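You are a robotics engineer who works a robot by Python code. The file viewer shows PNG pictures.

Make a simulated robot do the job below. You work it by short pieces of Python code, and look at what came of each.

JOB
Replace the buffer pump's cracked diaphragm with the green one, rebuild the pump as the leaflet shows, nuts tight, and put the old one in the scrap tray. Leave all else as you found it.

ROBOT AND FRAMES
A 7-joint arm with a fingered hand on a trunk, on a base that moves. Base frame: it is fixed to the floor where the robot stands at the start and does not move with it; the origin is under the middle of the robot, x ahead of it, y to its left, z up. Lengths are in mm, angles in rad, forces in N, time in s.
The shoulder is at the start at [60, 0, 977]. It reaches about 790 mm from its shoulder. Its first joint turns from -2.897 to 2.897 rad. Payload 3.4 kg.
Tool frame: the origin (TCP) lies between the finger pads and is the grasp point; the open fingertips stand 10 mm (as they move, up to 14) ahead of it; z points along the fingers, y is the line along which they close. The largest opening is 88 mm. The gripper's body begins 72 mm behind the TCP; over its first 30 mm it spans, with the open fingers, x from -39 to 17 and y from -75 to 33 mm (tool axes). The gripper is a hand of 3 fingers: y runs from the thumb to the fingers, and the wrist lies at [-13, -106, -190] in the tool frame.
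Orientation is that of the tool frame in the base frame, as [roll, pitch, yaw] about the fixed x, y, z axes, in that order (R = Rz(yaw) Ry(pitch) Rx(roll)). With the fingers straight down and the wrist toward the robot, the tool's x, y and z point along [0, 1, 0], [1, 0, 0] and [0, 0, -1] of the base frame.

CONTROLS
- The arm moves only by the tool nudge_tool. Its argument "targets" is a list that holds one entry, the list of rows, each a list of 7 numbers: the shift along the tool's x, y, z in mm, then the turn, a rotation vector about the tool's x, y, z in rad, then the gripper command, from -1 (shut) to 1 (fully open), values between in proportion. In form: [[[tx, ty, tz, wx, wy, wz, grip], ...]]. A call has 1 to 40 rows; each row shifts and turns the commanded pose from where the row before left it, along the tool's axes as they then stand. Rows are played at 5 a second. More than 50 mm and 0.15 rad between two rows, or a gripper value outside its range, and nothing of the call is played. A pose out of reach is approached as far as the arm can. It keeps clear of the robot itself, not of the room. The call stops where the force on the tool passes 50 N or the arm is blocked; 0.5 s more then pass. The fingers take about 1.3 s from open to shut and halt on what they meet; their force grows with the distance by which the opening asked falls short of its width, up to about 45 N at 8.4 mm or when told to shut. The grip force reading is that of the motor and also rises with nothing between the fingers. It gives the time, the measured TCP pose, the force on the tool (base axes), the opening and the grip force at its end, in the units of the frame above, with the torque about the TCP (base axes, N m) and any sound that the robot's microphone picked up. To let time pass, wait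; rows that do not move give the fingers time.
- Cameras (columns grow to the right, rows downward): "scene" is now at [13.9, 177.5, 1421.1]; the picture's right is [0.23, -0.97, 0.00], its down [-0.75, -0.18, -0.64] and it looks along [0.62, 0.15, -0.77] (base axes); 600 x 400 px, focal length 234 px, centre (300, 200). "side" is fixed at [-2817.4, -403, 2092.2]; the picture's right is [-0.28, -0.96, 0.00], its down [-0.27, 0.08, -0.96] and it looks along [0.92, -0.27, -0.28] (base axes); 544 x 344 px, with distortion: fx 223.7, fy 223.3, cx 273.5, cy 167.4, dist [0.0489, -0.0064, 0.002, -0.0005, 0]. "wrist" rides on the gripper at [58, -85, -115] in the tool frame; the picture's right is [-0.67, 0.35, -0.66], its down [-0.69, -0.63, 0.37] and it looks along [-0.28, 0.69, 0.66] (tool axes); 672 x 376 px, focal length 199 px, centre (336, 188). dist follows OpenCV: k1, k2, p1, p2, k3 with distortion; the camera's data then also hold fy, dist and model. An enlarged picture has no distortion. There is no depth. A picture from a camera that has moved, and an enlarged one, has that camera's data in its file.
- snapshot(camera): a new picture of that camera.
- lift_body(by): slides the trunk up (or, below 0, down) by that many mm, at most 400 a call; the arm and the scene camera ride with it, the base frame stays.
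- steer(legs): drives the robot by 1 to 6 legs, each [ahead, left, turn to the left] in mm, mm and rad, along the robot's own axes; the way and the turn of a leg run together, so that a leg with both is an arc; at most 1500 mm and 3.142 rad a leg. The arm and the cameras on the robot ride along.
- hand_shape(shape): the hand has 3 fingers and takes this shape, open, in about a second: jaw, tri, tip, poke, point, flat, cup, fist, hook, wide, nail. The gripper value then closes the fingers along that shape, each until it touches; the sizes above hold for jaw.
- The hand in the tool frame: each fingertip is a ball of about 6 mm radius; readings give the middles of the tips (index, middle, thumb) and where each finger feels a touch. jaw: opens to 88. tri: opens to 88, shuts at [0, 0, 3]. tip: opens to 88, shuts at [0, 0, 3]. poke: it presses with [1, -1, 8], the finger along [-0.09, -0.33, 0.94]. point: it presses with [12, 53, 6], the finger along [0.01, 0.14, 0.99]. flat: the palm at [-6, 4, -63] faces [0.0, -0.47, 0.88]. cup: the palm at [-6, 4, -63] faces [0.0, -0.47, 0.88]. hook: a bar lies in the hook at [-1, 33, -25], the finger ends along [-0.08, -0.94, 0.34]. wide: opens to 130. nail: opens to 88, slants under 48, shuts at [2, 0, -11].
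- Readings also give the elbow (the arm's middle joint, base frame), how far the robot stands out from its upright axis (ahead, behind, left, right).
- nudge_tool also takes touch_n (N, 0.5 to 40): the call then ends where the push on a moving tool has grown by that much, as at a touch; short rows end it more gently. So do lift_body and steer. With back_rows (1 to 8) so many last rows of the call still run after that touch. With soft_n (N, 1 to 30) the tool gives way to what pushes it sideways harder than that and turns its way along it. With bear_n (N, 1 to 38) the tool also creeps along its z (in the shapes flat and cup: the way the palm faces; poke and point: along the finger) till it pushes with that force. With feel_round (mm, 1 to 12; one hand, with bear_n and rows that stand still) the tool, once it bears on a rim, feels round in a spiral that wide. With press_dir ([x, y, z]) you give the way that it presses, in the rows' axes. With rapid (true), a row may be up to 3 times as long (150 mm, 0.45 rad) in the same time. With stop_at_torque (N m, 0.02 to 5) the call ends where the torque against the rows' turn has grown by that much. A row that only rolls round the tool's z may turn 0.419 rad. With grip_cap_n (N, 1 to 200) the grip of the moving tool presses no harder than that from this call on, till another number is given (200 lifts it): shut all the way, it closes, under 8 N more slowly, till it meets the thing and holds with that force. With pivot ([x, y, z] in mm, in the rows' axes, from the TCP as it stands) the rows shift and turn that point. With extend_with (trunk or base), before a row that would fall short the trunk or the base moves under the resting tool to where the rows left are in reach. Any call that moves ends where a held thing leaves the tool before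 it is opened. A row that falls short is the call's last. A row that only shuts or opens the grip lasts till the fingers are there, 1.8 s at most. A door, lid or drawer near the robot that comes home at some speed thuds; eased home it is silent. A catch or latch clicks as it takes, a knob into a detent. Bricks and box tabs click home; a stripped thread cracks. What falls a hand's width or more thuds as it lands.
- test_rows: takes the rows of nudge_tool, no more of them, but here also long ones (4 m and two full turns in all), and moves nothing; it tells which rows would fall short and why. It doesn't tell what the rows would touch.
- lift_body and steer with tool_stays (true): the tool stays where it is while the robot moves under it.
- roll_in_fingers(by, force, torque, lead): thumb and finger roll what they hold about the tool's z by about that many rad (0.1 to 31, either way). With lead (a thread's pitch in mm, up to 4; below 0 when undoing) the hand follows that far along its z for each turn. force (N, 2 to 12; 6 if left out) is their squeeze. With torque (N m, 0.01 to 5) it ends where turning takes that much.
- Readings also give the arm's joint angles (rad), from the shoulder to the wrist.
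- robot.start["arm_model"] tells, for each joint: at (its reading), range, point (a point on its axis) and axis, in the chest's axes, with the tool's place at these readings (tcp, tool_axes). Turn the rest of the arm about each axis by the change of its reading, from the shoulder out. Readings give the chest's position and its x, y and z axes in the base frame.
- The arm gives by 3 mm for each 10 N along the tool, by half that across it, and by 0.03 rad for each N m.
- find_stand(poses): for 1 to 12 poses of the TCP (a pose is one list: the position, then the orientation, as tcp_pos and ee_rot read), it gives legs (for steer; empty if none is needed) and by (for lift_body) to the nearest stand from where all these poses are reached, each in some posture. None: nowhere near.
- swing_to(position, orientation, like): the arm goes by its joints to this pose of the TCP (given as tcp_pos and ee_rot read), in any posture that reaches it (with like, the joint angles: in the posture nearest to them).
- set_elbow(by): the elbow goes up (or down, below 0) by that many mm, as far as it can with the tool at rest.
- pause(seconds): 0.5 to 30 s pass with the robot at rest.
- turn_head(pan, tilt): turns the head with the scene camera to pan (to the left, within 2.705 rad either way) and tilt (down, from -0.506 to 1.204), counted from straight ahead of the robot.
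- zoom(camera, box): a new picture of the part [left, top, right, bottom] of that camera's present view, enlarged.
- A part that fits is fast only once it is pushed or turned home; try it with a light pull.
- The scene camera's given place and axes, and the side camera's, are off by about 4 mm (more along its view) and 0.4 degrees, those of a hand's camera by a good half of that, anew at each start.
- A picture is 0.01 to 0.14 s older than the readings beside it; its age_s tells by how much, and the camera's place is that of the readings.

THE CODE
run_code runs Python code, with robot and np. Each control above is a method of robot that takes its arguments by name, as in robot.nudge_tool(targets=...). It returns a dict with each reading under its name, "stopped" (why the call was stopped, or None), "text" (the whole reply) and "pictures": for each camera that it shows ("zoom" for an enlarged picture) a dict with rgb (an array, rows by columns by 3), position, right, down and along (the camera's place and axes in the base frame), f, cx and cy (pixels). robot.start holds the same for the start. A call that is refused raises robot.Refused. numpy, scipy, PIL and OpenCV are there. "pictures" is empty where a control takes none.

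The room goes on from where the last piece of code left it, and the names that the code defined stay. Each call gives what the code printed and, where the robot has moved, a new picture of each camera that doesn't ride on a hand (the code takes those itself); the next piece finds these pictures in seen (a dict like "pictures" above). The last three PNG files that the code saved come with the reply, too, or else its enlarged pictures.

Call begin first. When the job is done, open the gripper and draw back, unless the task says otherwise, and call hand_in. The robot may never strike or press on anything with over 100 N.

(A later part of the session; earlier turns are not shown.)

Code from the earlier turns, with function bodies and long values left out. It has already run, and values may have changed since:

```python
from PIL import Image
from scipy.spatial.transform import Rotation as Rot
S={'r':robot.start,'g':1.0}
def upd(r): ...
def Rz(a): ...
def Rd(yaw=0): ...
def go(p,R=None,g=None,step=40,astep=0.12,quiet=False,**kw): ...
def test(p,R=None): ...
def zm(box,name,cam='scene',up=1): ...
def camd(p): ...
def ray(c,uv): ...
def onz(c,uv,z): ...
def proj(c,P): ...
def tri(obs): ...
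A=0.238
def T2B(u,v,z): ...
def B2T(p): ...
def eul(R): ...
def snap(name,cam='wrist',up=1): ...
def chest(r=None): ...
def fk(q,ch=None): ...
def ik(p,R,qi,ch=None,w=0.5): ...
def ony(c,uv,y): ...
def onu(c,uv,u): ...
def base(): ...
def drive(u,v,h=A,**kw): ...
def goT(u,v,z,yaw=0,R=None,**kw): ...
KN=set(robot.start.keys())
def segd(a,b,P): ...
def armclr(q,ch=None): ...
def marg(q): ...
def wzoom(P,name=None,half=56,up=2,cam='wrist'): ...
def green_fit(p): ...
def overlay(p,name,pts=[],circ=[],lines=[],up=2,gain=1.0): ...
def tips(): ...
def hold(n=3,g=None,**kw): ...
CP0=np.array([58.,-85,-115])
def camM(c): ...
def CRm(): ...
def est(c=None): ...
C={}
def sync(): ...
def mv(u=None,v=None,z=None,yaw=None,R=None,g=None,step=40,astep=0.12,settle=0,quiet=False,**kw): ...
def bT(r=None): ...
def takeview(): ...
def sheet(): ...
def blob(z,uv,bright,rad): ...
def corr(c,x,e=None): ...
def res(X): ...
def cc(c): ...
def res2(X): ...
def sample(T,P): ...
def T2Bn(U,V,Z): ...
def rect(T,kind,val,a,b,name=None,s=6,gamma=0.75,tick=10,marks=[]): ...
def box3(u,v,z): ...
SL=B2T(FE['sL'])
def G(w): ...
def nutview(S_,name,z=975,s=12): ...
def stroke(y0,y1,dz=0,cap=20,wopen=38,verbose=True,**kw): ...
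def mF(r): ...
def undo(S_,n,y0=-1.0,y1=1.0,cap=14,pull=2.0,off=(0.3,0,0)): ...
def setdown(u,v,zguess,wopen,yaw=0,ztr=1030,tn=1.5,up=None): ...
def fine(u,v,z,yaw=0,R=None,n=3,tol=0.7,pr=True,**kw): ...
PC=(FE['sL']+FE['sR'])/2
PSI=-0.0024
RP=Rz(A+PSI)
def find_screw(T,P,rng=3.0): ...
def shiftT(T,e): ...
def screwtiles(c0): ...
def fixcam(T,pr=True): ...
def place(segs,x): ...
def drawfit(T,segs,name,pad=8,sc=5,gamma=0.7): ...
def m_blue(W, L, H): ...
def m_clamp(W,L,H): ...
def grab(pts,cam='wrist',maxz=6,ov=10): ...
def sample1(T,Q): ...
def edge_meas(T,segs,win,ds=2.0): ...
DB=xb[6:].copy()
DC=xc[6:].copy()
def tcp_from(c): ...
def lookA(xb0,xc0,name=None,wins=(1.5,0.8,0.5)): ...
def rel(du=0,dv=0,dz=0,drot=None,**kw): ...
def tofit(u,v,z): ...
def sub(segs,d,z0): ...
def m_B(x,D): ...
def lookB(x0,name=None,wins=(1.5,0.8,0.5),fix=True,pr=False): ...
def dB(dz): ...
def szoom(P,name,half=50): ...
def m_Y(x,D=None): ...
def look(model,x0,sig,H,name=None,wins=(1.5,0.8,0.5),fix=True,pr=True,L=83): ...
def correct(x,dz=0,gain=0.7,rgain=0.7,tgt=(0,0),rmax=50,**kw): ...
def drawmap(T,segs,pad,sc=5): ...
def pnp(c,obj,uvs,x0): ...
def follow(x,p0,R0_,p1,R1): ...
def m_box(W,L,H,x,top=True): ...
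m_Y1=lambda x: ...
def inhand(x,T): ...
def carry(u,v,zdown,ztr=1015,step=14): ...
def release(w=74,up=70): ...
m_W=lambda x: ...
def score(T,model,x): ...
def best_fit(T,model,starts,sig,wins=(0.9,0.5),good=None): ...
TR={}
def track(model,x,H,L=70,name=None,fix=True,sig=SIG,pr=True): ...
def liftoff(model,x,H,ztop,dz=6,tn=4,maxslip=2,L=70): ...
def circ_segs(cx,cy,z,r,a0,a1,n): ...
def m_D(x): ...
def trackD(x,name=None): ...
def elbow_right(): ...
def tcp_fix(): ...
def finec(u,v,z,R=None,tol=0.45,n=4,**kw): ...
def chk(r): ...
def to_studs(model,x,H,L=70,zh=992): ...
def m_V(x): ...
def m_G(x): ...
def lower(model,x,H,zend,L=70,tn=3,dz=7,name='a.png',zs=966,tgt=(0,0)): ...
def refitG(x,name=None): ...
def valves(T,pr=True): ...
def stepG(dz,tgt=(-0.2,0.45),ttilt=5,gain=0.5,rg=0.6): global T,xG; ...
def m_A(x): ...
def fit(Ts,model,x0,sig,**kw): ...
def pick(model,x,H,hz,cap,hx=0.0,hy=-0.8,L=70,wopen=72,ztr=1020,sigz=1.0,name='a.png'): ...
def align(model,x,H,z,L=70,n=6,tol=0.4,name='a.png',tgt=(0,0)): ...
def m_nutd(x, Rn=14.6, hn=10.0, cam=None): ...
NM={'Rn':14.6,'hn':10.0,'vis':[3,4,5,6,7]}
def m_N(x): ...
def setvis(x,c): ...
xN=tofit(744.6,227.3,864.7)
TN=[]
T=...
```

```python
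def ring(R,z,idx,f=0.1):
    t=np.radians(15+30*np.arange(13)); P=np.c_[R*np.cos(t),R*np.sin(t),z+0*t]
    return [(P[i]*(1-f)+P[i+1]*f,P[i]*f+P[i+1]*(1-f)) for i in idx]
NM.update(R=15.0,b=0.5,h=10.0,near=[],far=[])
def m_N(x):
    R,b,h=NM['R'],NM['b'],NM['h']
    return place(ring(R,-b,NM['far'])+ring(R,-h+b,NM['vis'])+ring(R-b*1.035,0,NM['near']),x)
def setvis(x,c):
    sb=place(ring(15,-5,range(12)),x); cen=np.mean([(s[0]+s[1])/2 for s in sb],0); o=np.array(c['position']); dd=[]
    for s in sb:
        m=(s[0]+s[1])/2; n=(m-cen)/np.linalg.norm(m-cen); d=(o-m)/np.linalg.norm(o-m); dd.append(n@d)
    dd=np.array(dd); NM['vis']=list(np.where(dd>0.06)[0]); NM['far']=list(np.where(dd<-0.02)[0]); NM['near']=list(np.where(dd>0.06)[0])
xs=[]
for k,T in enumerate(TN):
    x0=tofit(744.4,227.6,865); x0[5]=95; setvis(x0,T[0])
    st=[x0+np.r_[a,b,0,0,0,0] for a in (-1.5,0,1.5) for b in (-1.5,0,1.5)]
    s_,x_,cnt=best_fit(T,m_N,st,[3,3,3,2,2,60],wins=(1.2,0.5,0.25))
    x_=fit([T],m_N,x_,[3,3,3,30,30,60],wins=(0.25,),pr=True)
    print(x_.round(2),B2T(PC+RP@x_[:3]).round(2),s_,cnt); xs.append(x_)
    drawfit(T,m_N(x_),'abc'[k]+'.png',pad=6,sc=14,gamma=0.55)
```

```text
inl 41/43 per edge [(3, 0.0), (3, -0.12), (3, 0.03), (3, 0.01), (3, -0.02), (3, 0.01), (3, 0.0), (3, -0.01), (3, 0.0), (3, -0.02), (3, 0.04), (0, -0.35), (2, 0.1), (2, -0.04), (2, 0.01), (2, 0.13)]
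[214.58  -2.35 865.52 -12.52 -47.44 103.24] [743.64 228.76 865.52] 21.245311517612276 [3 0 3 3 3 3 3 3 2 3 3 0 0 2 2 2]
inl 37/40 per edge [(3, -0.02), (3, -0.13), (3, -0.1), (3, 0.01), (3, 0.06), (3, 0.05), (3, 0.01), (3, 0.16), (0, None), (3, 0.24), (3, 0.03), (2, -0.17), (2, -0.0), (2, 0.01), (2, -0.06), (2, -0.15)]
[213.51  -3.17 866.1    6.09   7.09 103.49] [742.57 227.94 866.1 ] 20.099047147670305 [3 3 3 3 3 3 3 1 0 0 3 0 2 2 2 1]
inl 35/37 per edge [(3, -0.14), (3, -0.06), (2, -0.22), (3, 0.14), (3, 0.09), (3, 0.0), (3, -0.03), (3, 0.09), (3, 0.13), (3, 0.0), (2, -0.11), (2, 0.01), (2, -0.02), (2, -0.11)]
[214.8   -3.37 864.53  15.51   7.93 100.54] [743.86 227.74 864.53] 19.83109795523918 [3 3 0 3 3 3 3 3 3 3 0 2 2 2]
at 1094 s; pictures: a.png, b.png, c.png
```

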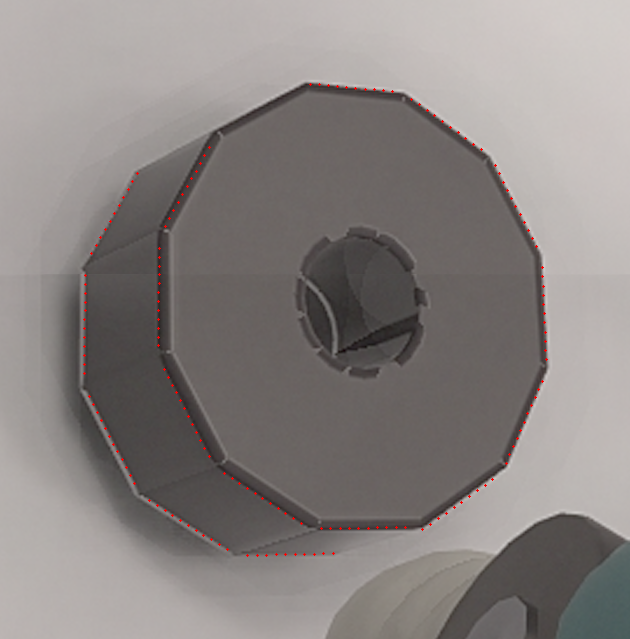

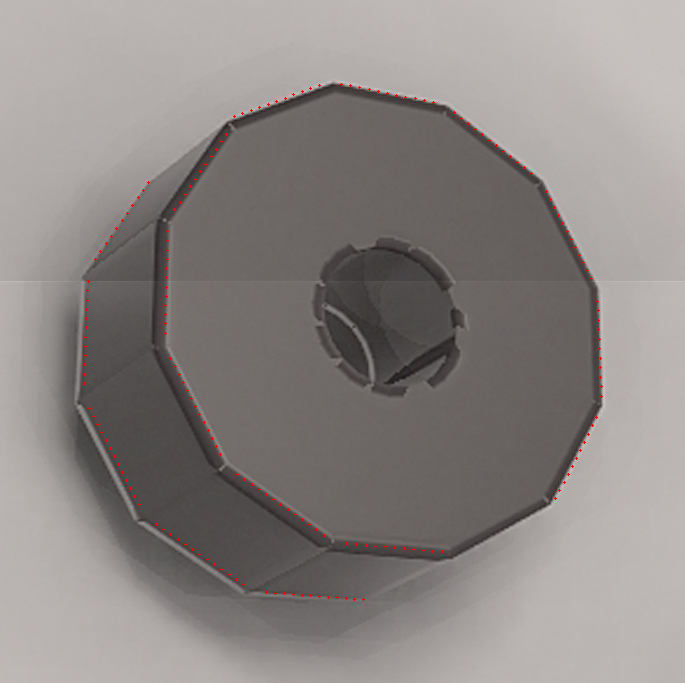

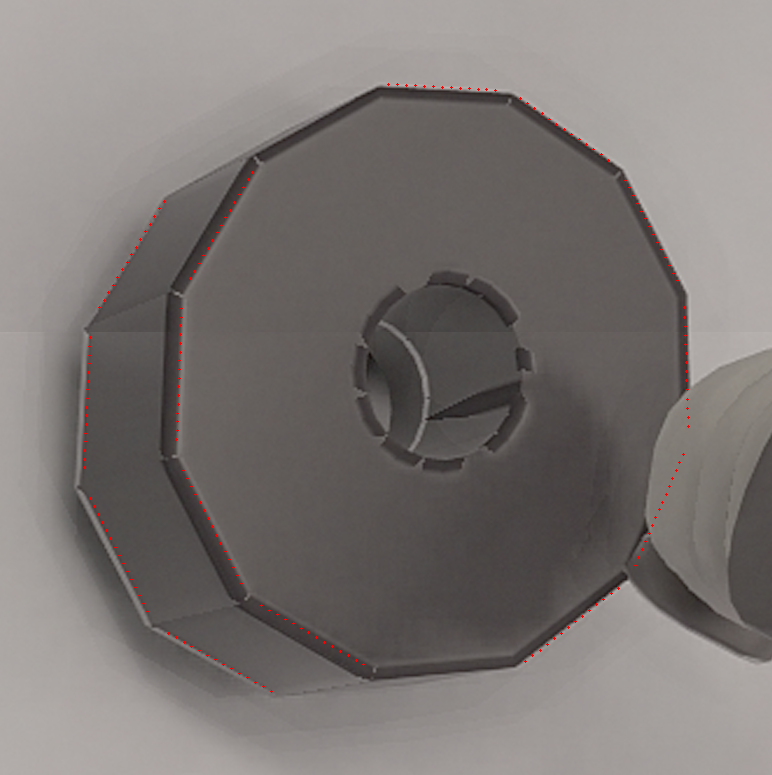

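```python
def lookN(x0,sig,name=None,fix=False,spread=1.5,pr=True,wins=(1.0,0.6),yaws=(0,)):
    cen=B2T(PC+RP@x0[:3]); T=grab(box3((cen[0]-18,cen[0]+18),(cen[1]-18,cen[1]+18),(cen[2]-12,cen[2]+2)))
    if fix: T=fixcam(T,pr=False)
    res=[]
    for yw in yaws:
      for a in (0,-spread,spread):
        for b in (0,-spread,spread):
            y=x0+np.r_[a,b,0,0,0,yw]; setvis(y,T[0])
            try: y=fit([T],m_N,y,sig,wins=wins,pr=False)
            except Exception: continue
            MM=edge_meas(T,m_N(y),0.5); sg=np.array(m_N(y)); rr=np.array([abs((sg[m[0],0]*(1-m[1])+sg[m[0],1]*m[1])@m[2]-m[3]) for m in MM])
            res.append((np.exp(-(rr/0.25)**2).sum(),y))
    s_,x=max(res,key=lambda a:a[0]); setvis(x,T[0])
    p,R=tcp_from(T[0]); h=R.T@(PC+RP@x[:3]-p); TR['tcp']=(p,R); TR['h']=h
    if pr: print('  nut',B2T(PC+RP@x[:3]).round(2),'rot',x[3:].round(),'hand',h.round(2),'sc %.1f'%s_)
    if name: drawfit(T,m_N(x),name,pad=14,sc=12,gamma=0.55)
    return x,T
def pickN(x,hz=-2.2,hx=0.25,hy=0.3):
    d=B2T(PC+RP@x[:3]); yaw=PSI+x[5]/1000
    mv(d[0],d[1],905,yaw=yaw,g=G(46),quiet=True); fine(d[0],d[1],880,yaw=yaw,pr=False)
    for k in range(7):
        x[2]=864.9; x[3:5]=0
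        x,T=lookN(x,[3,3,0.02,0.1,0.1,60],'a.png')
        p,R=TR['tcp']; e=B2T(R@(TR['h']-[hx,hy,hz]))
        ry=Rot.from_matrix(Rd(A+PSI+x[5]/1000)@R.T).as_rotvec(); print('   e',e.round(2),'rot',(B2T(ry)*1000).round())
        if k and np.abs(e[:2]).max()<0.4 and abs(e[2])<0.7: break
        if k==6: break
        r=rel(*(e*(1 if k==0 else 0.6)),drot=B2T(ry)*1000*(0.6 if np.abs(ry).max()>0.008 else 0),step=2.5,touch_n=2.5,settle=2,quiet=True)
        if r['stopped']: bT(r)
    return x,T
xN=tofit(743.9,227.8,864.9); xN[5]=102
xN,T=pickN(xN); bT()
```

```text
nut [743.81 227.82 864.9 ] rot [ -0.  -0. 107.] hand [-0.5   0.07 14.6 ] sc 30.8
   e [ -0.18  -0.78 -16.8 ] rot [ 1. -2.  6.]
  nut [744.68 227.28 864.9 ] rot [ -0.  -0. 100.] hand [ 0.02 -0.97 -3.14] sc 30.8
   e [-1.25 -0.35  0.94] rot [ 3. -0. -0.]
  nut [744.11 227.05 864.91] rot [ -0.  -0. 103.] hand [ 0.23  0.32 -1.57] sc 30.8
   e [ 0.02 -0.02 -0.63] rot [2. 0. 2.]
t 1100.1  uvz [742.8 226.5 863.9] rv [-3  2 97] F [ 0.1  0.1 -0. ] T [ 0.02  0.04 -0.02] w 46.2 ff 0.0 cz 988.0
at 1100 s; pictures: scene, side, a.png
```

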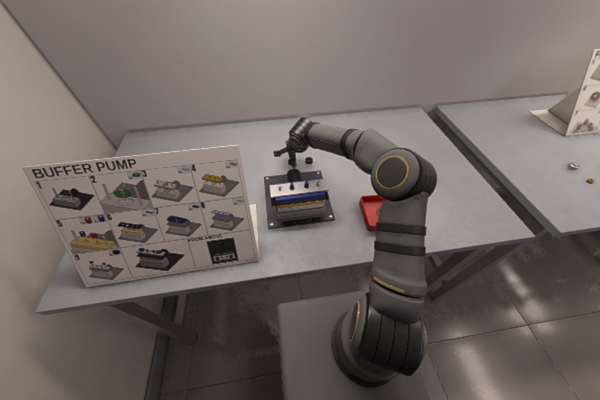

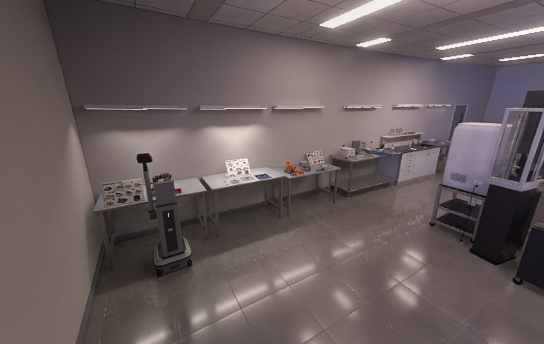

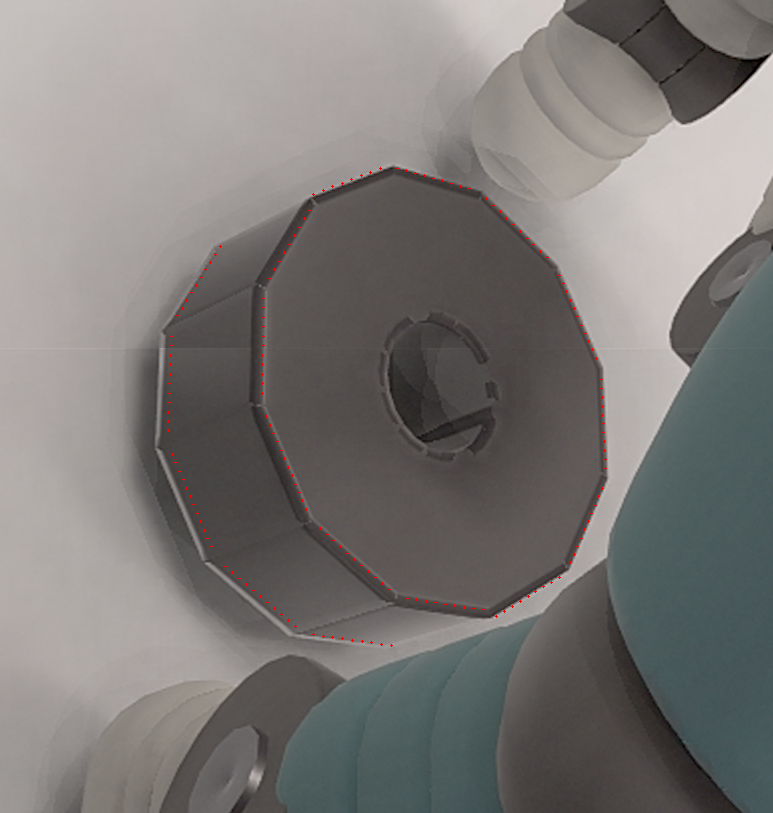

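```python
NM['h']=10.7
xN,T=lookN(xN,[3,3,0.02,0.1,0.1,60]); xN0=xN.copy()
hold(1,g=G(36)); hold(1,g=-1,grip_cap_n=12); hold(3); bT(); print(S['r']['fingertips'])
xN,T=lookN(xN,[3,3,0.1,0.1,0.1,60],'a.png')
tc0=TR['tcp']
chk(rel(dz=15,step=4,settle=2))
xg=follow(xN,*tc0,*est())
xN,T=lookN(xg,[3,3,0.5,10,10,60],'b.png')
```

```text
nut [744.15 227.05 864.91] rot [ -0.  -0. 101.] hand [ 0.22  0.37 -1.57] sc 37.6
t 1103.3  uvz [742.8 226.5 863.9] rv [-3  2 97] F [-0.1  0.3 -0. ] T [-0.   -0.01  0.  ] w 25.4 ff 11.9 cz 988.0 ['touch: [[1.6, 13.6, 3.1], -, [0.6, -14.0, 1.7]]']
[[0.3, 17.4, 2.8], [-7.5, -1.9, -49.4], [0.7, -18.3, 1.6]]
  nut [743.08 227.16 865.55] rot [ -0.  -0. 155.] hand [ 0.44 -0.69 -2.21] sc 29.6
t 1104.6  uvz [743.1 224.5 878.2] rv [-1 -1 98] F [-0.3  0.1  0.4] T [ 0.   -0.03 -0.01] w 25.4 ff 12.1 cz 988.0 ['touch: [[1.3, 14.6, 2.5], -, [0.3, -13.1, 2.7]]']
  nut [742.12 227.04 881.52] rot [  4.  -6. 172.] hand [ 0.5  -0.83 -2.33] sc 31.2
at 1105 s; pictures: scene, side, a.png, b.png
```

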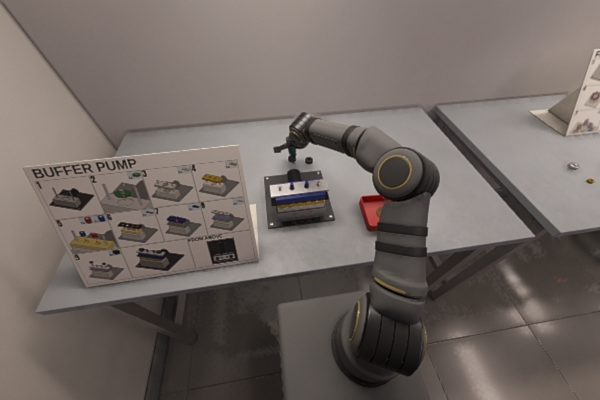

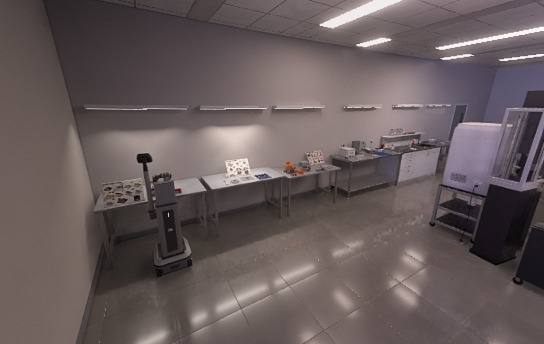

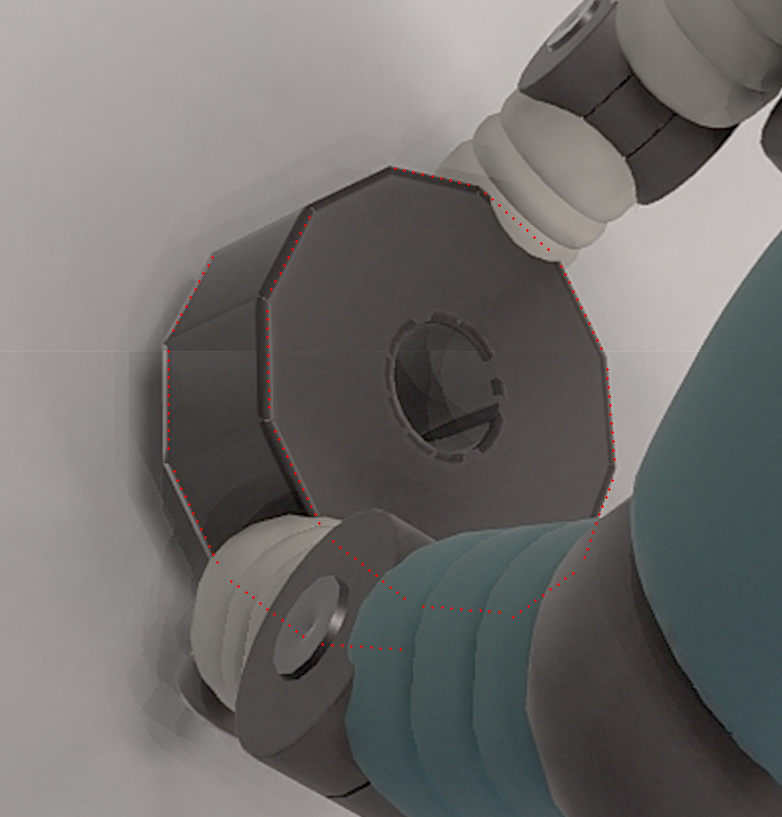

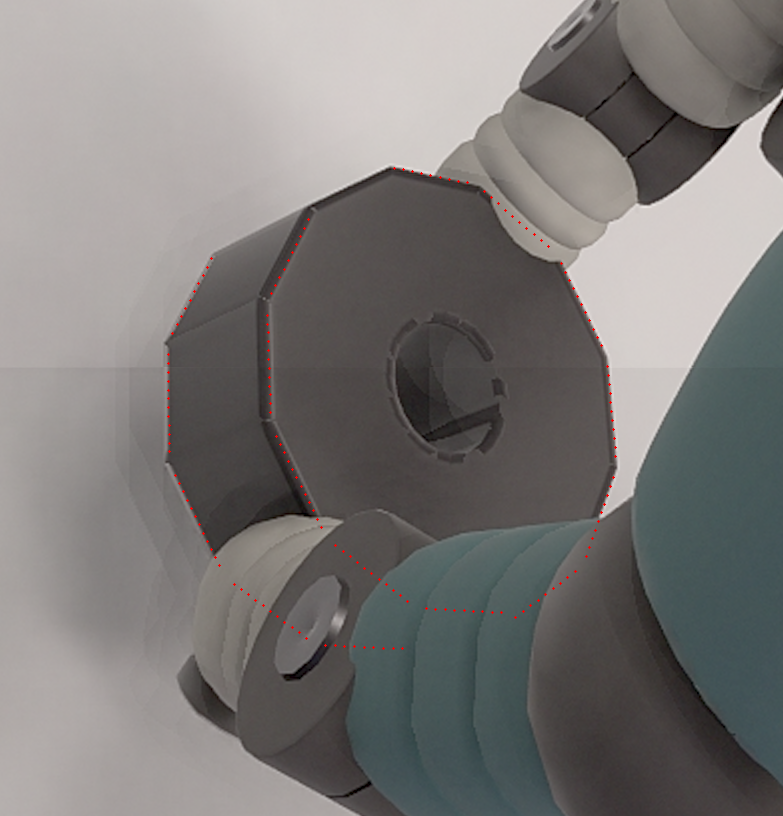

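```python
hN=TR['h'].copy(); 
def nut_now(name=None,sig=[2,2,0.3,8,8,60],fix=True):
    global xN
    xg=follow(xN,*TR['tcp'],*est()); xN,T=lookN(xg,sig,name,fix=fix,spread=1.0); return T
chk(mv(z=1020,step=20,quiet=True))
chk(mv(SL[0]+0.7,SL[1]-0.5,1020,yaw=0.1,step=20,quiet=True,settle=1)); chk(mv(z=1008,step=6,settle=2))
print(S['r']['joint angles'])
T=nut_now('a.png')
T=fixcam(grab(box3((SL[0]-15,SL[0]+15),(SL[1]-15,SL[1]+15),(960,978))))
rect(T,'top',975,(SL[1]-25,SL[1]+25),(SL[0]-25,SL[0]+25),'b.png',s=16,gamma=0.8,marks=[(SL[0],SL[1],3.1),(SL[0],SL[1],4)])
```

```text
t 1111.3  uvz [ 532.7  281.9 1005.8] rv [-4 -3 97] F [ 0.7 -0.1 -0.5] T [-0.02 -0.01  0.02] w 24.2 ff 12.2 cz 988.4 ['touch: [[1.1, 15.5, 2.7], -, [0.0, -12.9, 1.4]]']
[1.581, 0.393, 2.199, 2.054, -0.815, 0.857, 0.867]
  nut [ 530.79  282.47 1009.17] rot [ 19.  -2. 178.] hand [ 0.89 -1.12 -3.04] sc 26.7
fix [('FL', 122), ('FR', 130), ('BL', 86)] e [ 0.49  0.17 -0.02] [ 0.1 -0.1  0.1] res 0.3
at 1111 s; pictures: scene, side, a.png, b.png
```

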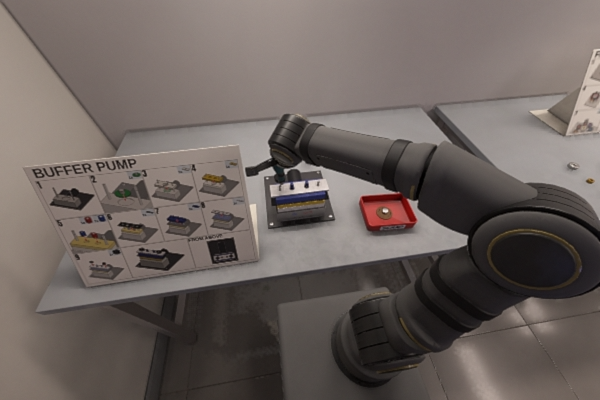

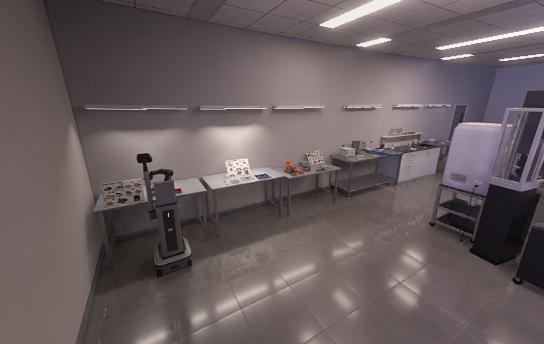

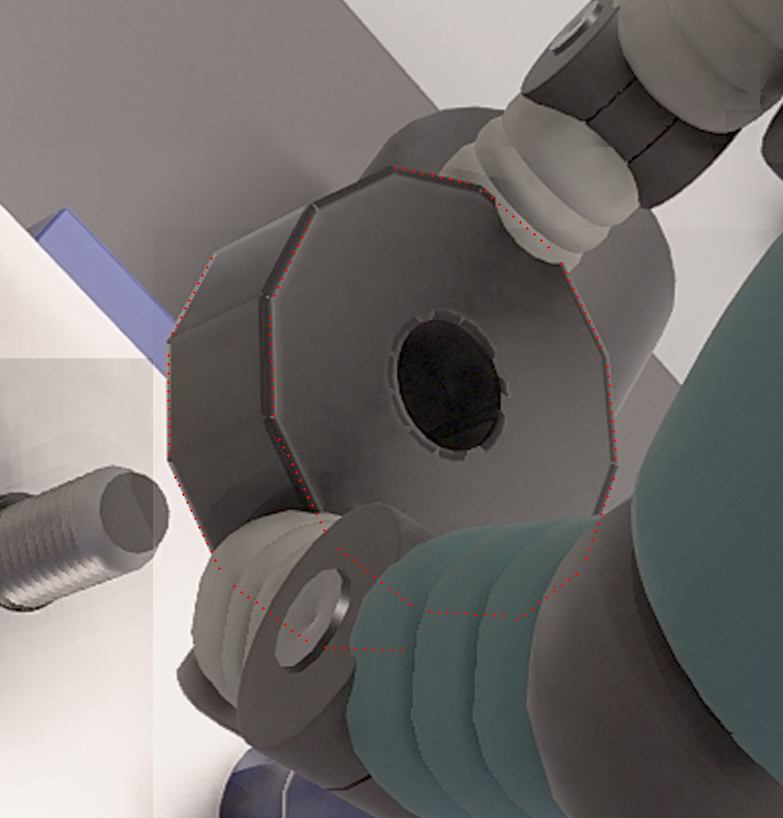

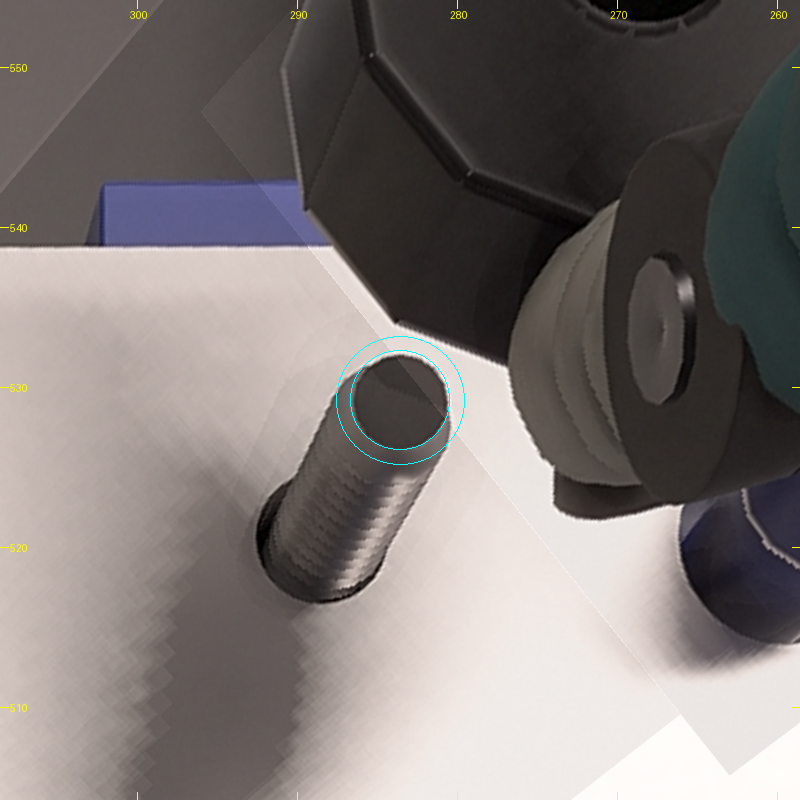

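```python
def nut_now(name=None,sig=[2,2,0.1,4,4,60],fix=True,hy=-0.55,pr=True):
    global xN
    xg=follow(xN,*TR['tcp'],*est()); xN,T=lookN(xg,sig,name,fix=fix,spread=1.0,pr=False)
    p,R=TR['tcp']; h=TR['h']; d=h-CP0; h=h+d*(hy-h[1])/d[1]; TR['h']=h
    xN[:3]=RP.T@(p+R@h-PC)
    rv=B2T(Rot.from_matrix(R@Rd(A).T).as_rotvec())
    if pr: print('  nut',B2T(p+R@h).round(2),'bottom',B2T(p+R@(h+[0,0,15])).round(2),'rot',xN[3:].round(),'hand',h.round(2),'tool z',(B2T(R[:,2])*1000).round()[:2])
    return T
def nut_to(S_,ztop,n=6,tol=0.35,**kw):
    for k in range(n+1):
        T=nut_now(); p,R=TR['tcp']; b=B2T(p+R@(TR['h']+[0,0,15])); e=np.array([S_[0],S_[1],ztop-15])-b
        tz=B2T(R[:,2]); dr=np.array([-tz[1],tz[0],0])*1000   # level the tool
        if (np.abs(e[:2]).max()<tol and abs(e[2])<1.0 and np.abs(dr).max()<6) or k==n: break
        r=chk(rel(*(e*np.where(np.abs(e)>3,1,0.6)),drot=dr*0.6*(np.abs(dr)>3),step=3,settle=2,quiet=True,touch_n=2,**kw))
        if r['stopped']: bT(r); break
    return T
xN[3:5]=0
T=nut_to(SL,993.5); drawfit(T,m_N(xN),'a.png',pad=20,sc=10,gamma=0.55); bT()
```

```text
nut [ 531.41  282.07 1008.38] bottom [531.41 282.03 993.38] rot [  2.  16. 148.] hand [ 0.43 -0.55 -2.25] tool z [ 0. -3.]
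  nut [529.68 283.9  994.55] bottom [529.69 283.84 979.55] rot [  7.  10. 160.] hand [ 0.76 -0.55 -2.5 ] tool z [ 1. -4.]
  nut [529.26 283.77 994.3 ] bottom [529.28 283.71 979.3 ] rot [  9.  10. 169.] hand [ 0.78 -0.55 -2.53] tool z [ 1. -4.]
t 1113.9  uvz [528.7 282.6 992.4] rv [-2 -3 97] F [ 0.1  0.3 -0.1] T [-0.03 -0.   -0.02] w 24.2 ff 12.2 cz 988.4 ['touch: [[0.8, 14.9, 3.4], -, [-0.1, -12.9, 1.6]]']
at 1114 s; pictures: scene, side, a.png
```

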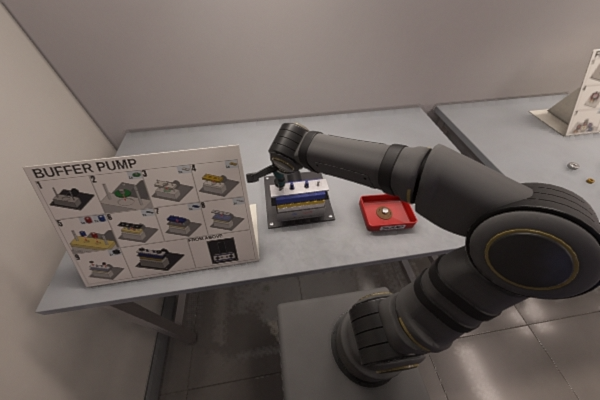

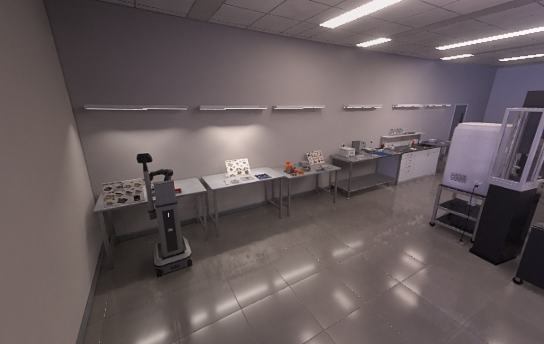

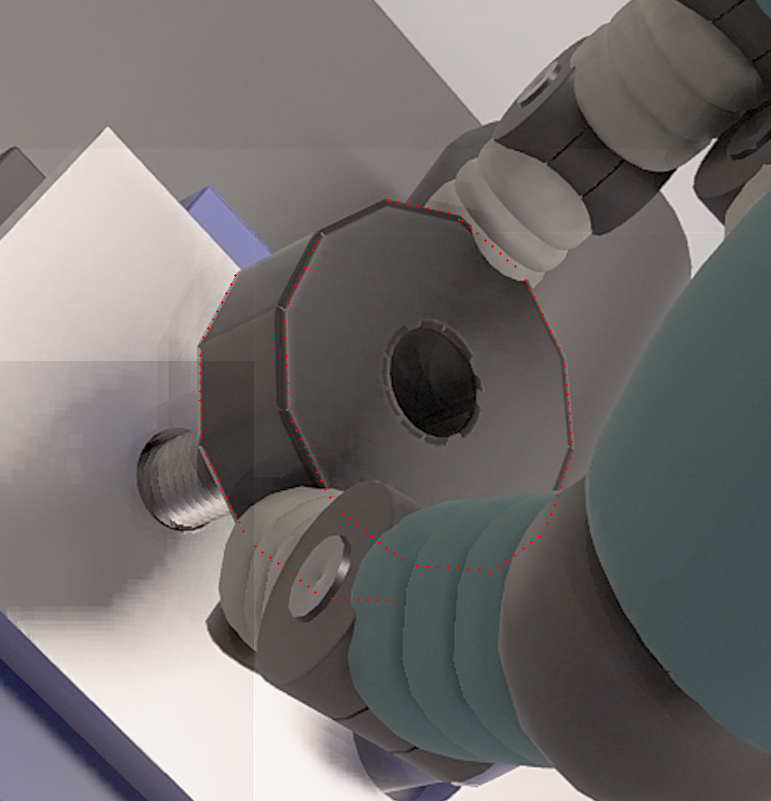

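```python
def nut_down(S_,zend,tn=1.5,d=2.0,name='a.png'):
    for k in range(14):
        p,R=TR['tcp']; b=B2T(p+R@(TR['h']+[0,0,15])); e=np.array(S_[:2])-b[:2]; zt=b[2]+15
        if zt<zend+0.5: break
        r=chk(rel(*(0.4*e),-min(d,zt-zend),step=0.7,settle=2,quiet=True,touch_n=tn))
        print('F',mF(r).round(1),(r['stopped'] or '')[:25],end='')
        T=nut_now()
        if r['stopped'] or mF(r)[2]>1.5: break
    drawfit(T,m_N(xN),name,pad=20,sc=10,gamma=0.55); bT()
nut_down(SL,977)
```

```text
F [-0.1  0.1  0.2]   nut [529.92 283.59 992.11] bottom [529.93 283.54 977.11] rot [ 12.   8. 167.] hand [ 0.8  -0.55 -2.57] tool z [ 1. -3.]
F [0.3 0.5 1.4]   nut [529.5  283.04 991.73] bottom [529.49 283.02 976.73] rot [ 27.   8. 174.] hand [ 0.76 -0.55 -2.83] tool z [-0. -1.]
F [-0.3  1.  -0.2] stopped in row 3: the for  nut [528.71 283.12 990.37] bottom [528.71 283.09 975.37] rot [ 54.   6. 169.] hand [ 0.5  -0.55 -2.26] tool z [ 0. -2.]
t 1117.4 stopped in row 3: the force on the tool changed by as much as was aske uvz [528.3 283.  989.2] rv [-2 -3 97] F [-0.3  1.  -0.2] T [-0.04  0.01  0.03] w 24.3 ff 12.0 cz 988.3 ['touch: [[0.6, 13.7, 3.9], -, [0.9, -13.6, 1.5]]']
at 1117 s; pictures: scene, side, a.png
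```

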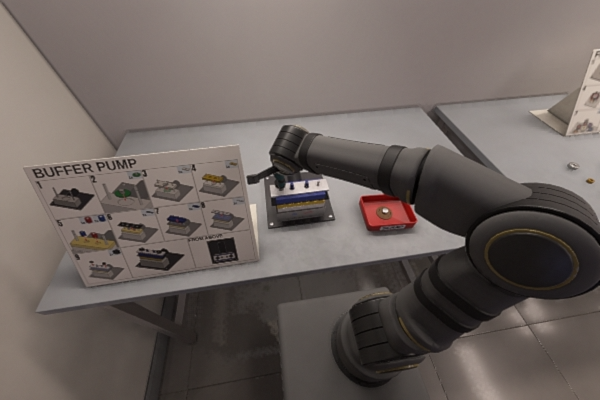

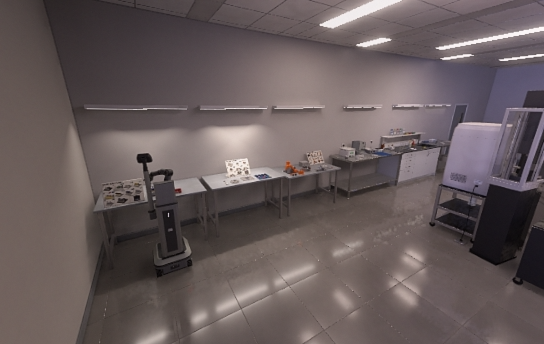

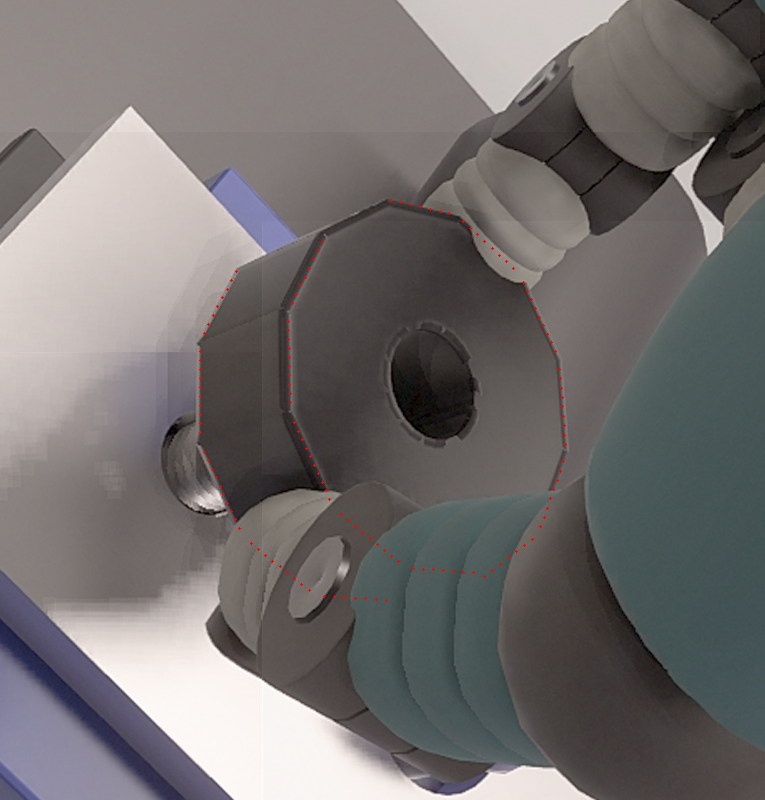

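```python
r=chk(rel(0.2,0.7,0,step=0.4,settle=3,quiet=True)); print(mF(r).round(1)); T=nut_now(sig=[2,2,0.1,15,15,60])
nut_down(SL,977,tn=2.0,d=1.5)
```

```text
[-1.1  0.1  0.1]
  nut [528.87 283.26 990.07] bottom [528.87 283.23 975.07] rot [ 33.  18. 177.] hand [ 0.27 -0.55 -2.13] tool z [-0. -2.]
F [-1.6 -0.3  0.5]   nut [528.92 283.99 988.91] bottom [528.93 283.94 973.91] rot [  9.  16. 167.] hand [ 0.32 -0.55 -2.09] tool z [ 0. -3.]
F [-1.6  0.1  0.5]   nut [528.79 283.66 987.08] bottom [528.8  283.63 972.08] rot [ 11.  12. 124.] hand [ 0.34 -0.55 -2.29] tool z [ 0. -2.]
F [-1.5  0.5  0.2]   nut [529.02 283.03 985.92] bottom [529.01 283.01 970.92] rot [ 47.  13. 135.] hand [ 0.05 -0.55 -2.19] tool z [-1. -1.]
F [-1.4 -0.1  0.5]   nut [529.09 283.44 984.74] bottom [529.09 283.4  969.74] rot [ 39.  12. 159.] hand [-0.24 -0.55 -2.33] tool z [-0. -3.]
F [-1.9 -0.1  0.4]   nut [528.95 283.7  983.68] bottom [528.97 283.66 968.68] rot [ 16.  12. 158.] hand [-0.29 -0.55 -2.3 ] tool z [ 1. -3.]
F [-1.7  0.9 -0.2]   nut [528.75 283.54 981.26] bottom [528.76 283.49 966.26] rot [ 47.  13. 162.] hand [-0.15 -0.55 -2.15] tool z [ 1. -3.]
F [-1.4  2.2 -0.4] stopped in row 5: the for  nut [528.78 283.68 979.03] bottom [528.79 283.65 964.03] rot [  7.  -1. 183.] hand [ 0.44 -0.55 -1.31] tool z [ 1. -3.]
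t 1127.0 stopped in row 5: the force on the tool changed by as much as was aske uvz [528.2 283.5 978.4] rv [-2 -3 97] F [-1.4  2.2 -0.4] T [ 0.01 -0.01 -0.02] w 24.8 ff 11.7 cz 988.4 ['touch: [[1.3, 13.5, 2.8], -, [0.4, -14.0, 2.0]]']
at 1127 s; pictures: scene, side, a.png
```

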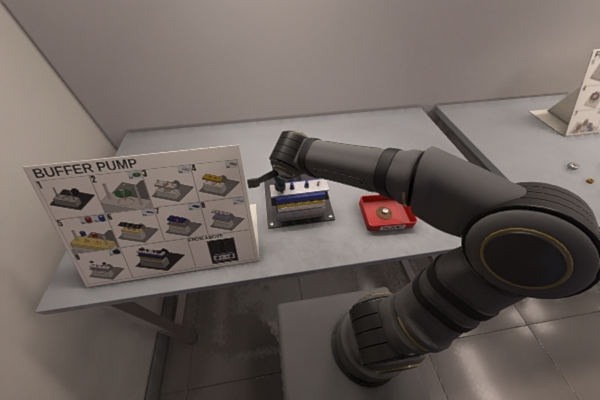

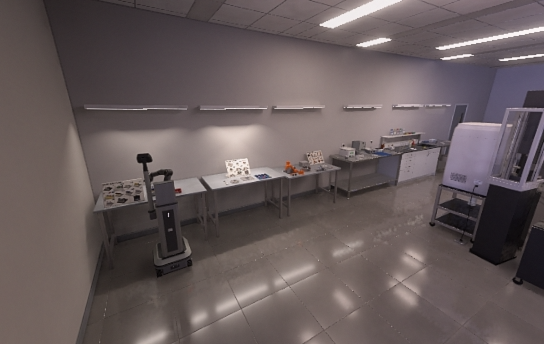

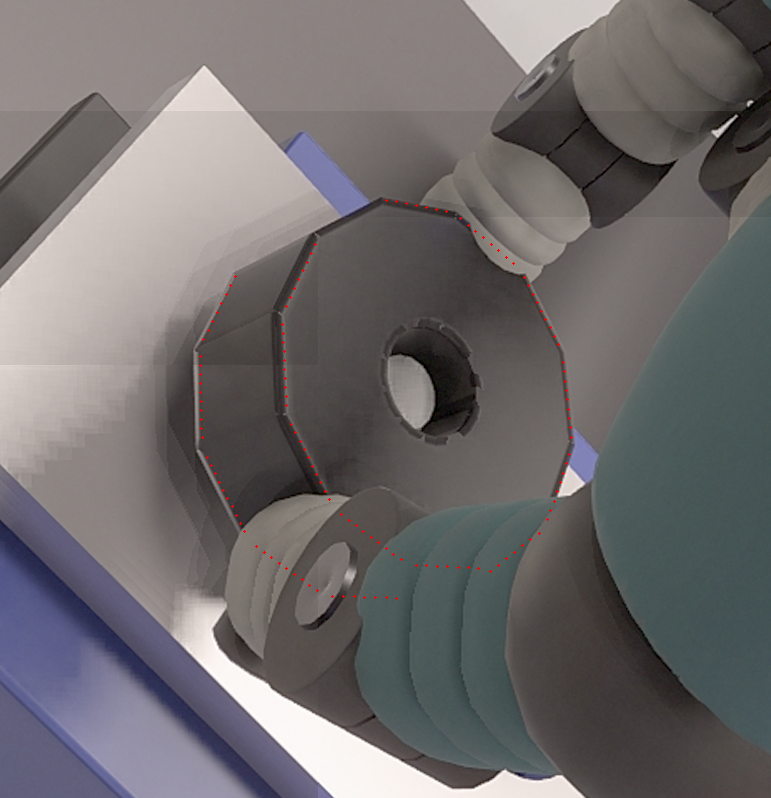

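```python
NZ={}
def nutz(S_,key,name=None,z0=None,yaw0=None):
    z0=z0 or NZ[key][0]
    T=fixcam(grab(box3((S_[0]-18,S_[0]+18),(S_[1]-18,S_[1]+18),(z0-12,z0+2))),pr=False); res=[]
    for dz in (0,-1,1):
        for yw in np.arange(0,523,87):
            y=tofit(S_[0],S_[1],z0+dz); y[5]=yw; setvis(y,T[0])
            try: y=fit([T],m_N,y,[0.03,0.03,3,0.1,0.1,200],wins=(0.9,0.5),pr=False)
            except Exception: continue
            MM=edge_meas(T,m_N(y),0.5); sg=np.array(m_N(y)); rr=np.array([abs((sg[m[0],0]*(1-m[1])+sg[m[0],1]*m[1])@m[2]-m[3]) for m in MM])
            res.append((np.exp(-(rr/0.25)**2).sum(),y))
    s_,x=max(res,key=lambda a:a[0]); setvis(x,T[0]); c=B2T(PC+RP@x[:3]); p,R=tcp_from(T[0])
    # height from the centre's sight line
    o=B2T(T[0]['position']); d=c-o; t=((np.array(S_[:2])-o[:2])@d[:2])/(d[:2]@d[:2]); z=o[2]+t*d[2]
    NZ[key]=(z,(PSI+x[5]/1000)%(np.pi/6))
    print('  nut z %.2f (fit %s) flat %.3f sc %.1f tcp'%(z,c.round(2),NZ[key][1],s_),B2T(p).round(2))
    if name: drawfit(T,m_N(x),name,pad=16,sc=10,gamma=0.55)
    return T
r=chk(rel(-0.4,0.6,0,step=0.4,settle=3,quiet=True)); bT(r)
nutz(SL,'L',z0=979)
r=mv(z=B2T(C['p'])[2]-0.5,yaw=-0.3,astep=0.08,settle=2,stop_at_torque=0.2); 
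T=nutz(SL,'L','a.png')
```

```text
t 1128.1  uvz [527.9 284.  978.6] rv [-2 -3 97] F [-0.2  0.2 -1.9] T [-0.   -0.01 -0.02] w 24.5 ff 11.3 cz 988.4 ['touch: [[1.3, 13.5, 2.7], -, [-1.0, -14.5, 2.4]]']
  nut z 978.53 (fit [529.18 283.66 978.57]) flat 0.127 sc 24.3 tcp [529.07 283.79 977.89]
t 1130.0  uvz [528.  284.7 978.3] rv [  -1   -4 -303] F [-1.  -0.4  1.3] T [-0.03  0.03  0.01] w 23.6 ff 11.9 cz 988.1 ['touch: [[1.3, 14.3, 2.9], -, [0.3, -12.3, 2.1]]']
  nut z 978.52 (fit [529.18 283.99 978.85]) flat 0.348 sc 26.3 tcp [528.93 284.36 977.46]
at 1130 s; pictures: scene, side, a.png
```

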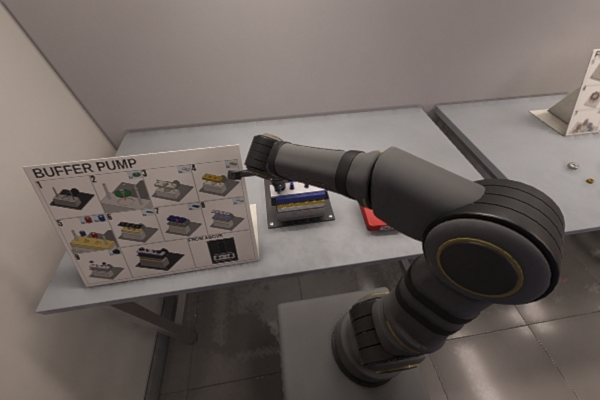

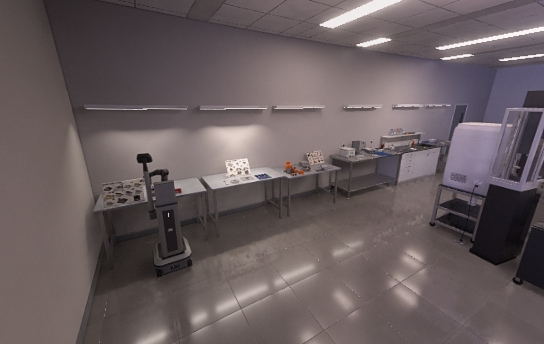

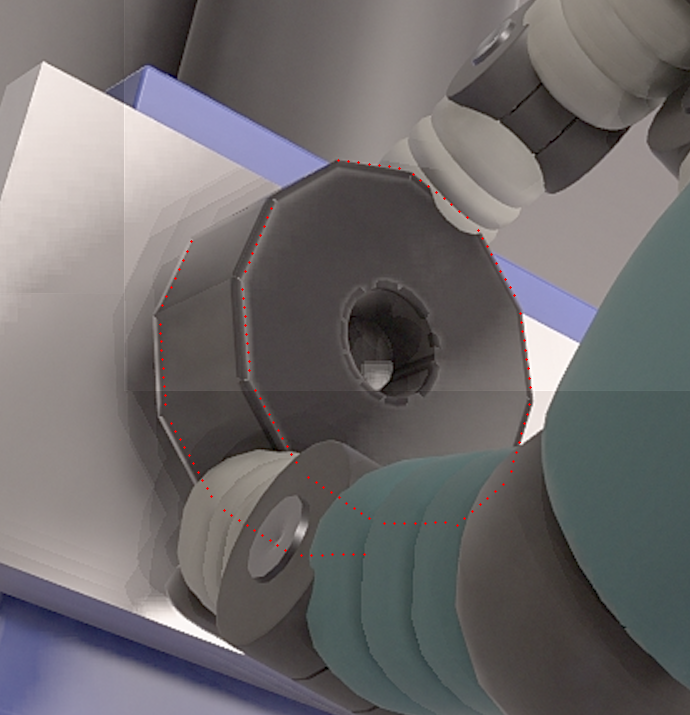

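```python
def snd(r): return [l for l in r['text'].split('\n') if l.split(':')[0] not in KN and not l.startswith(('joints allow','mean force','stopped in','touch'))]
def centre(S_,z,tol=0.5,n=3):
    for i in range(n+1):
        pe,Re=tcp_fix(); t=np.array([S_[0],S_[1],z])-B2T(Re@np.array([0.4,-0.4,0])); e=t-B2T(pe)
        tz=B2T(Re[:,2]); dr=np.array([-tz[1],tz[0],0])*1000
        if (np.abs(e[:2]).max()<tol and abs(e[2])<0.8 and np.abs(dr).max()<10) or i==n: break
        r=rel(*(e*(0.7 if np.abs(e).max()<3 else 1)),drot=dr*0.7*(np.abs(dr)>5),settle=2,quiet=True,touch_n=3)
        if r['stopped']: bT(r); break
    return e
def yawnow():
    R=est()[1]; y=B2T(R[:,1]); return np.arctan2(y[1],y[0])
TOT={'L':0.3,'R':0}
def tstroke(S_,key,y0,y1,cap=14,tq=0.15,astep=0.15,look_=True,name=None):
    hold(1,g=G(38)); z=NZ[key][0]-2.6
    r=mv(yaw=y0,astep=0.3,settle=2,quiet=True,touch_n=4)
    if r['stopped']: bT(r); raise RuntimeError('touch on the way back')
    e=centre(S_,z)
    hold(1,g=-1,grip_cap_n=cap); r0=hold(2); ya=yawnow()
    r=mv(z=B2T(C['p'])[2]-1.25*(y0-y1)/2/np.pi-0.2,yaw=y1,astep=astep,settle=3,quiet=True,stop_at_torque=tq); yb=yawnow(); TOT[key]+=ya-yb
    print(key,'e',e.round(1),'F0',mF(r0).round(1),'T0 %.2f'%r0['torque'][2],'| turned %.2f tot %.1f'%(ya-yb,TOT[key]),'F',mF(r).round(1),'T %.2f'%r['torque'][2],'w',r['grip_width'],(r['stopped'] or '')[:60],snd(r) or '')
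    if look_: nutz(S_,key,name)
    else: NZ[key]=(NZ[key][0]-0.2*(ya-yb),0)
    return r
for i in range(3):
    r=tstroke(SL,'L',1.05,-0.3,name='a.png')
    if r['stopped']: break
```

```text
L e [ 0.   0.1 -0.4] F0 [-1.2 -0.5 -0.2] T0 0.02 | turned 1.35 tot 1.7 F [-2.3 -1.7  1.1] T 0.05 w 23.7  
  nut z 978.22 (fit [529.17 283.89 978.48]) flat 0.025 sc 28.6 tcp [530.02 284.33 974.83]
L e [-0.3  0.1 -0. ] F0 [ 1.4 -2.  -0.2] T0 0.03 | turned 1.36 tot 3.0 F [-4.1 -6.2  0.2] T 0.04 w 24.6  
  nut z 978.37 (fit [529.18 283.72 978.48]) flat 0.262 sc 27.9 tcp [530.28 282.27 974.46]
L e [-0.1 -0.1 -0. ] F0 [0.6 1.4 0. ] T0 0.03 | turned 1.35 tot 4.4 F [ 0.6 -2.6 -0.2] T 0.04 w 18.2  
  nut z 977.53 (fit [529.18 283.83 977.74]) flat 0.050 sc 27.3 tcp [530.44 283.21 974.94]
at 1160 s; pictures: scene, side, a.png
```

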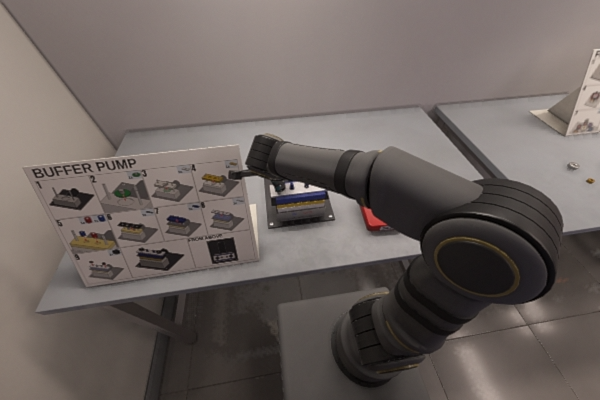

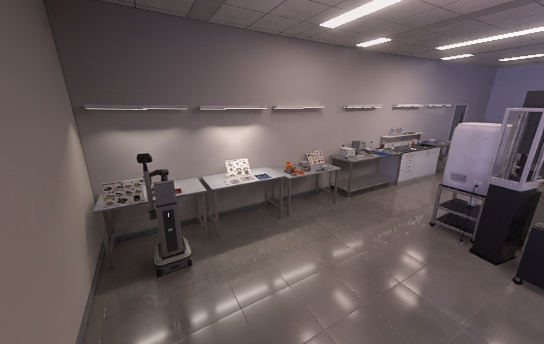

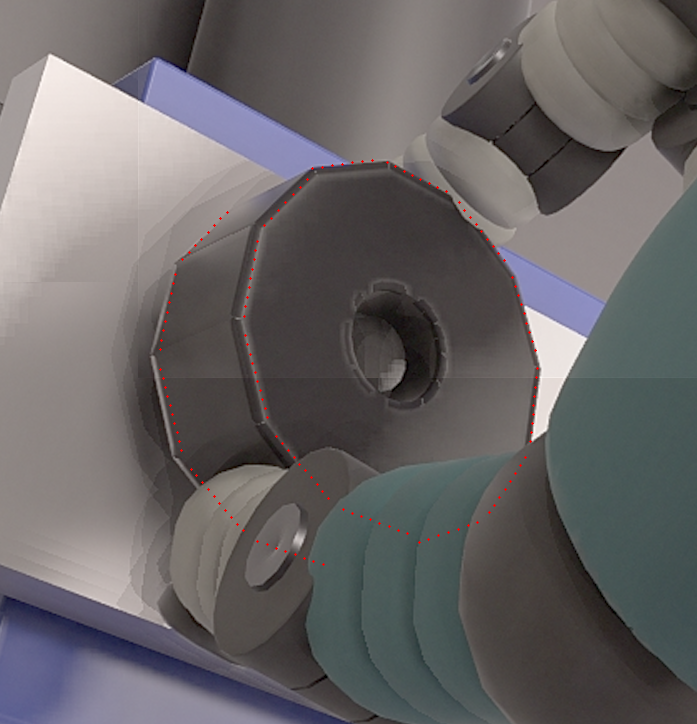

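```python
print(S['r']['fingertips'],S['r'].get('touch'),S['r']['finger_force'],S['r']['grip_width'])
r=hold(2); print(r['fingertips'],r.get('touch'),r['finger_force'],r['grip_width']); bT()
hold(1,g=G(38)); r=hold(2); print(r['fingertips'],r.get('touch'),r['finger_force'],r['grip_width']); bT()
T=nutz(SL,'L','a.png')
```

```text
[[0.6, 14.9, 4.5], [-6.4, -2.0, -48.6], [0.2, -18.8, 3.3]] [[0.5, 11.6, 3.9], None, [0.2, -15.1, 3.2]] 14.1 18.2
[[0.6, 14.9, 4.5], [-6.4, -2.0, -48.6], [0.2, -18.8, 3.3]] [[-0.5, 12.6, 4.0], None, [0.2, -15.6, 3.3]] 13.9 18.2
t 1160.5  uvz [529.5 284.5 976.1] rv [  -4    2 -299] F [ 0.7 -2.  -0.1] T [-0.06 -0.02  0.05] w 18.2 ff 13.9 cz 986.8 ['touch: [[-0.5, 12.6, 4.0], -, [0.2, -15.6, 3.3]]']
[[0.2, 25.1, 3.2], [-7.1, -3.8, -40.3], [0.5, -26.5, 2.8]] None 0.0 37.8
t 1162.3  uvz [527.9 281.9 976.7] rv [  -4    2 -299] F [-0.3  0.2  0.4] T [ 0.01 -0.    0.  ] w 37.8 ff 0.0 cz 987.6 
  nut z 977.24 (fit [529.18 283.78 977.4 ]) flat 0.005 sc 25.3 tcp [530.04 284.01 975.6 ]
at 1162 s; pictures: scene, side, a.png
```

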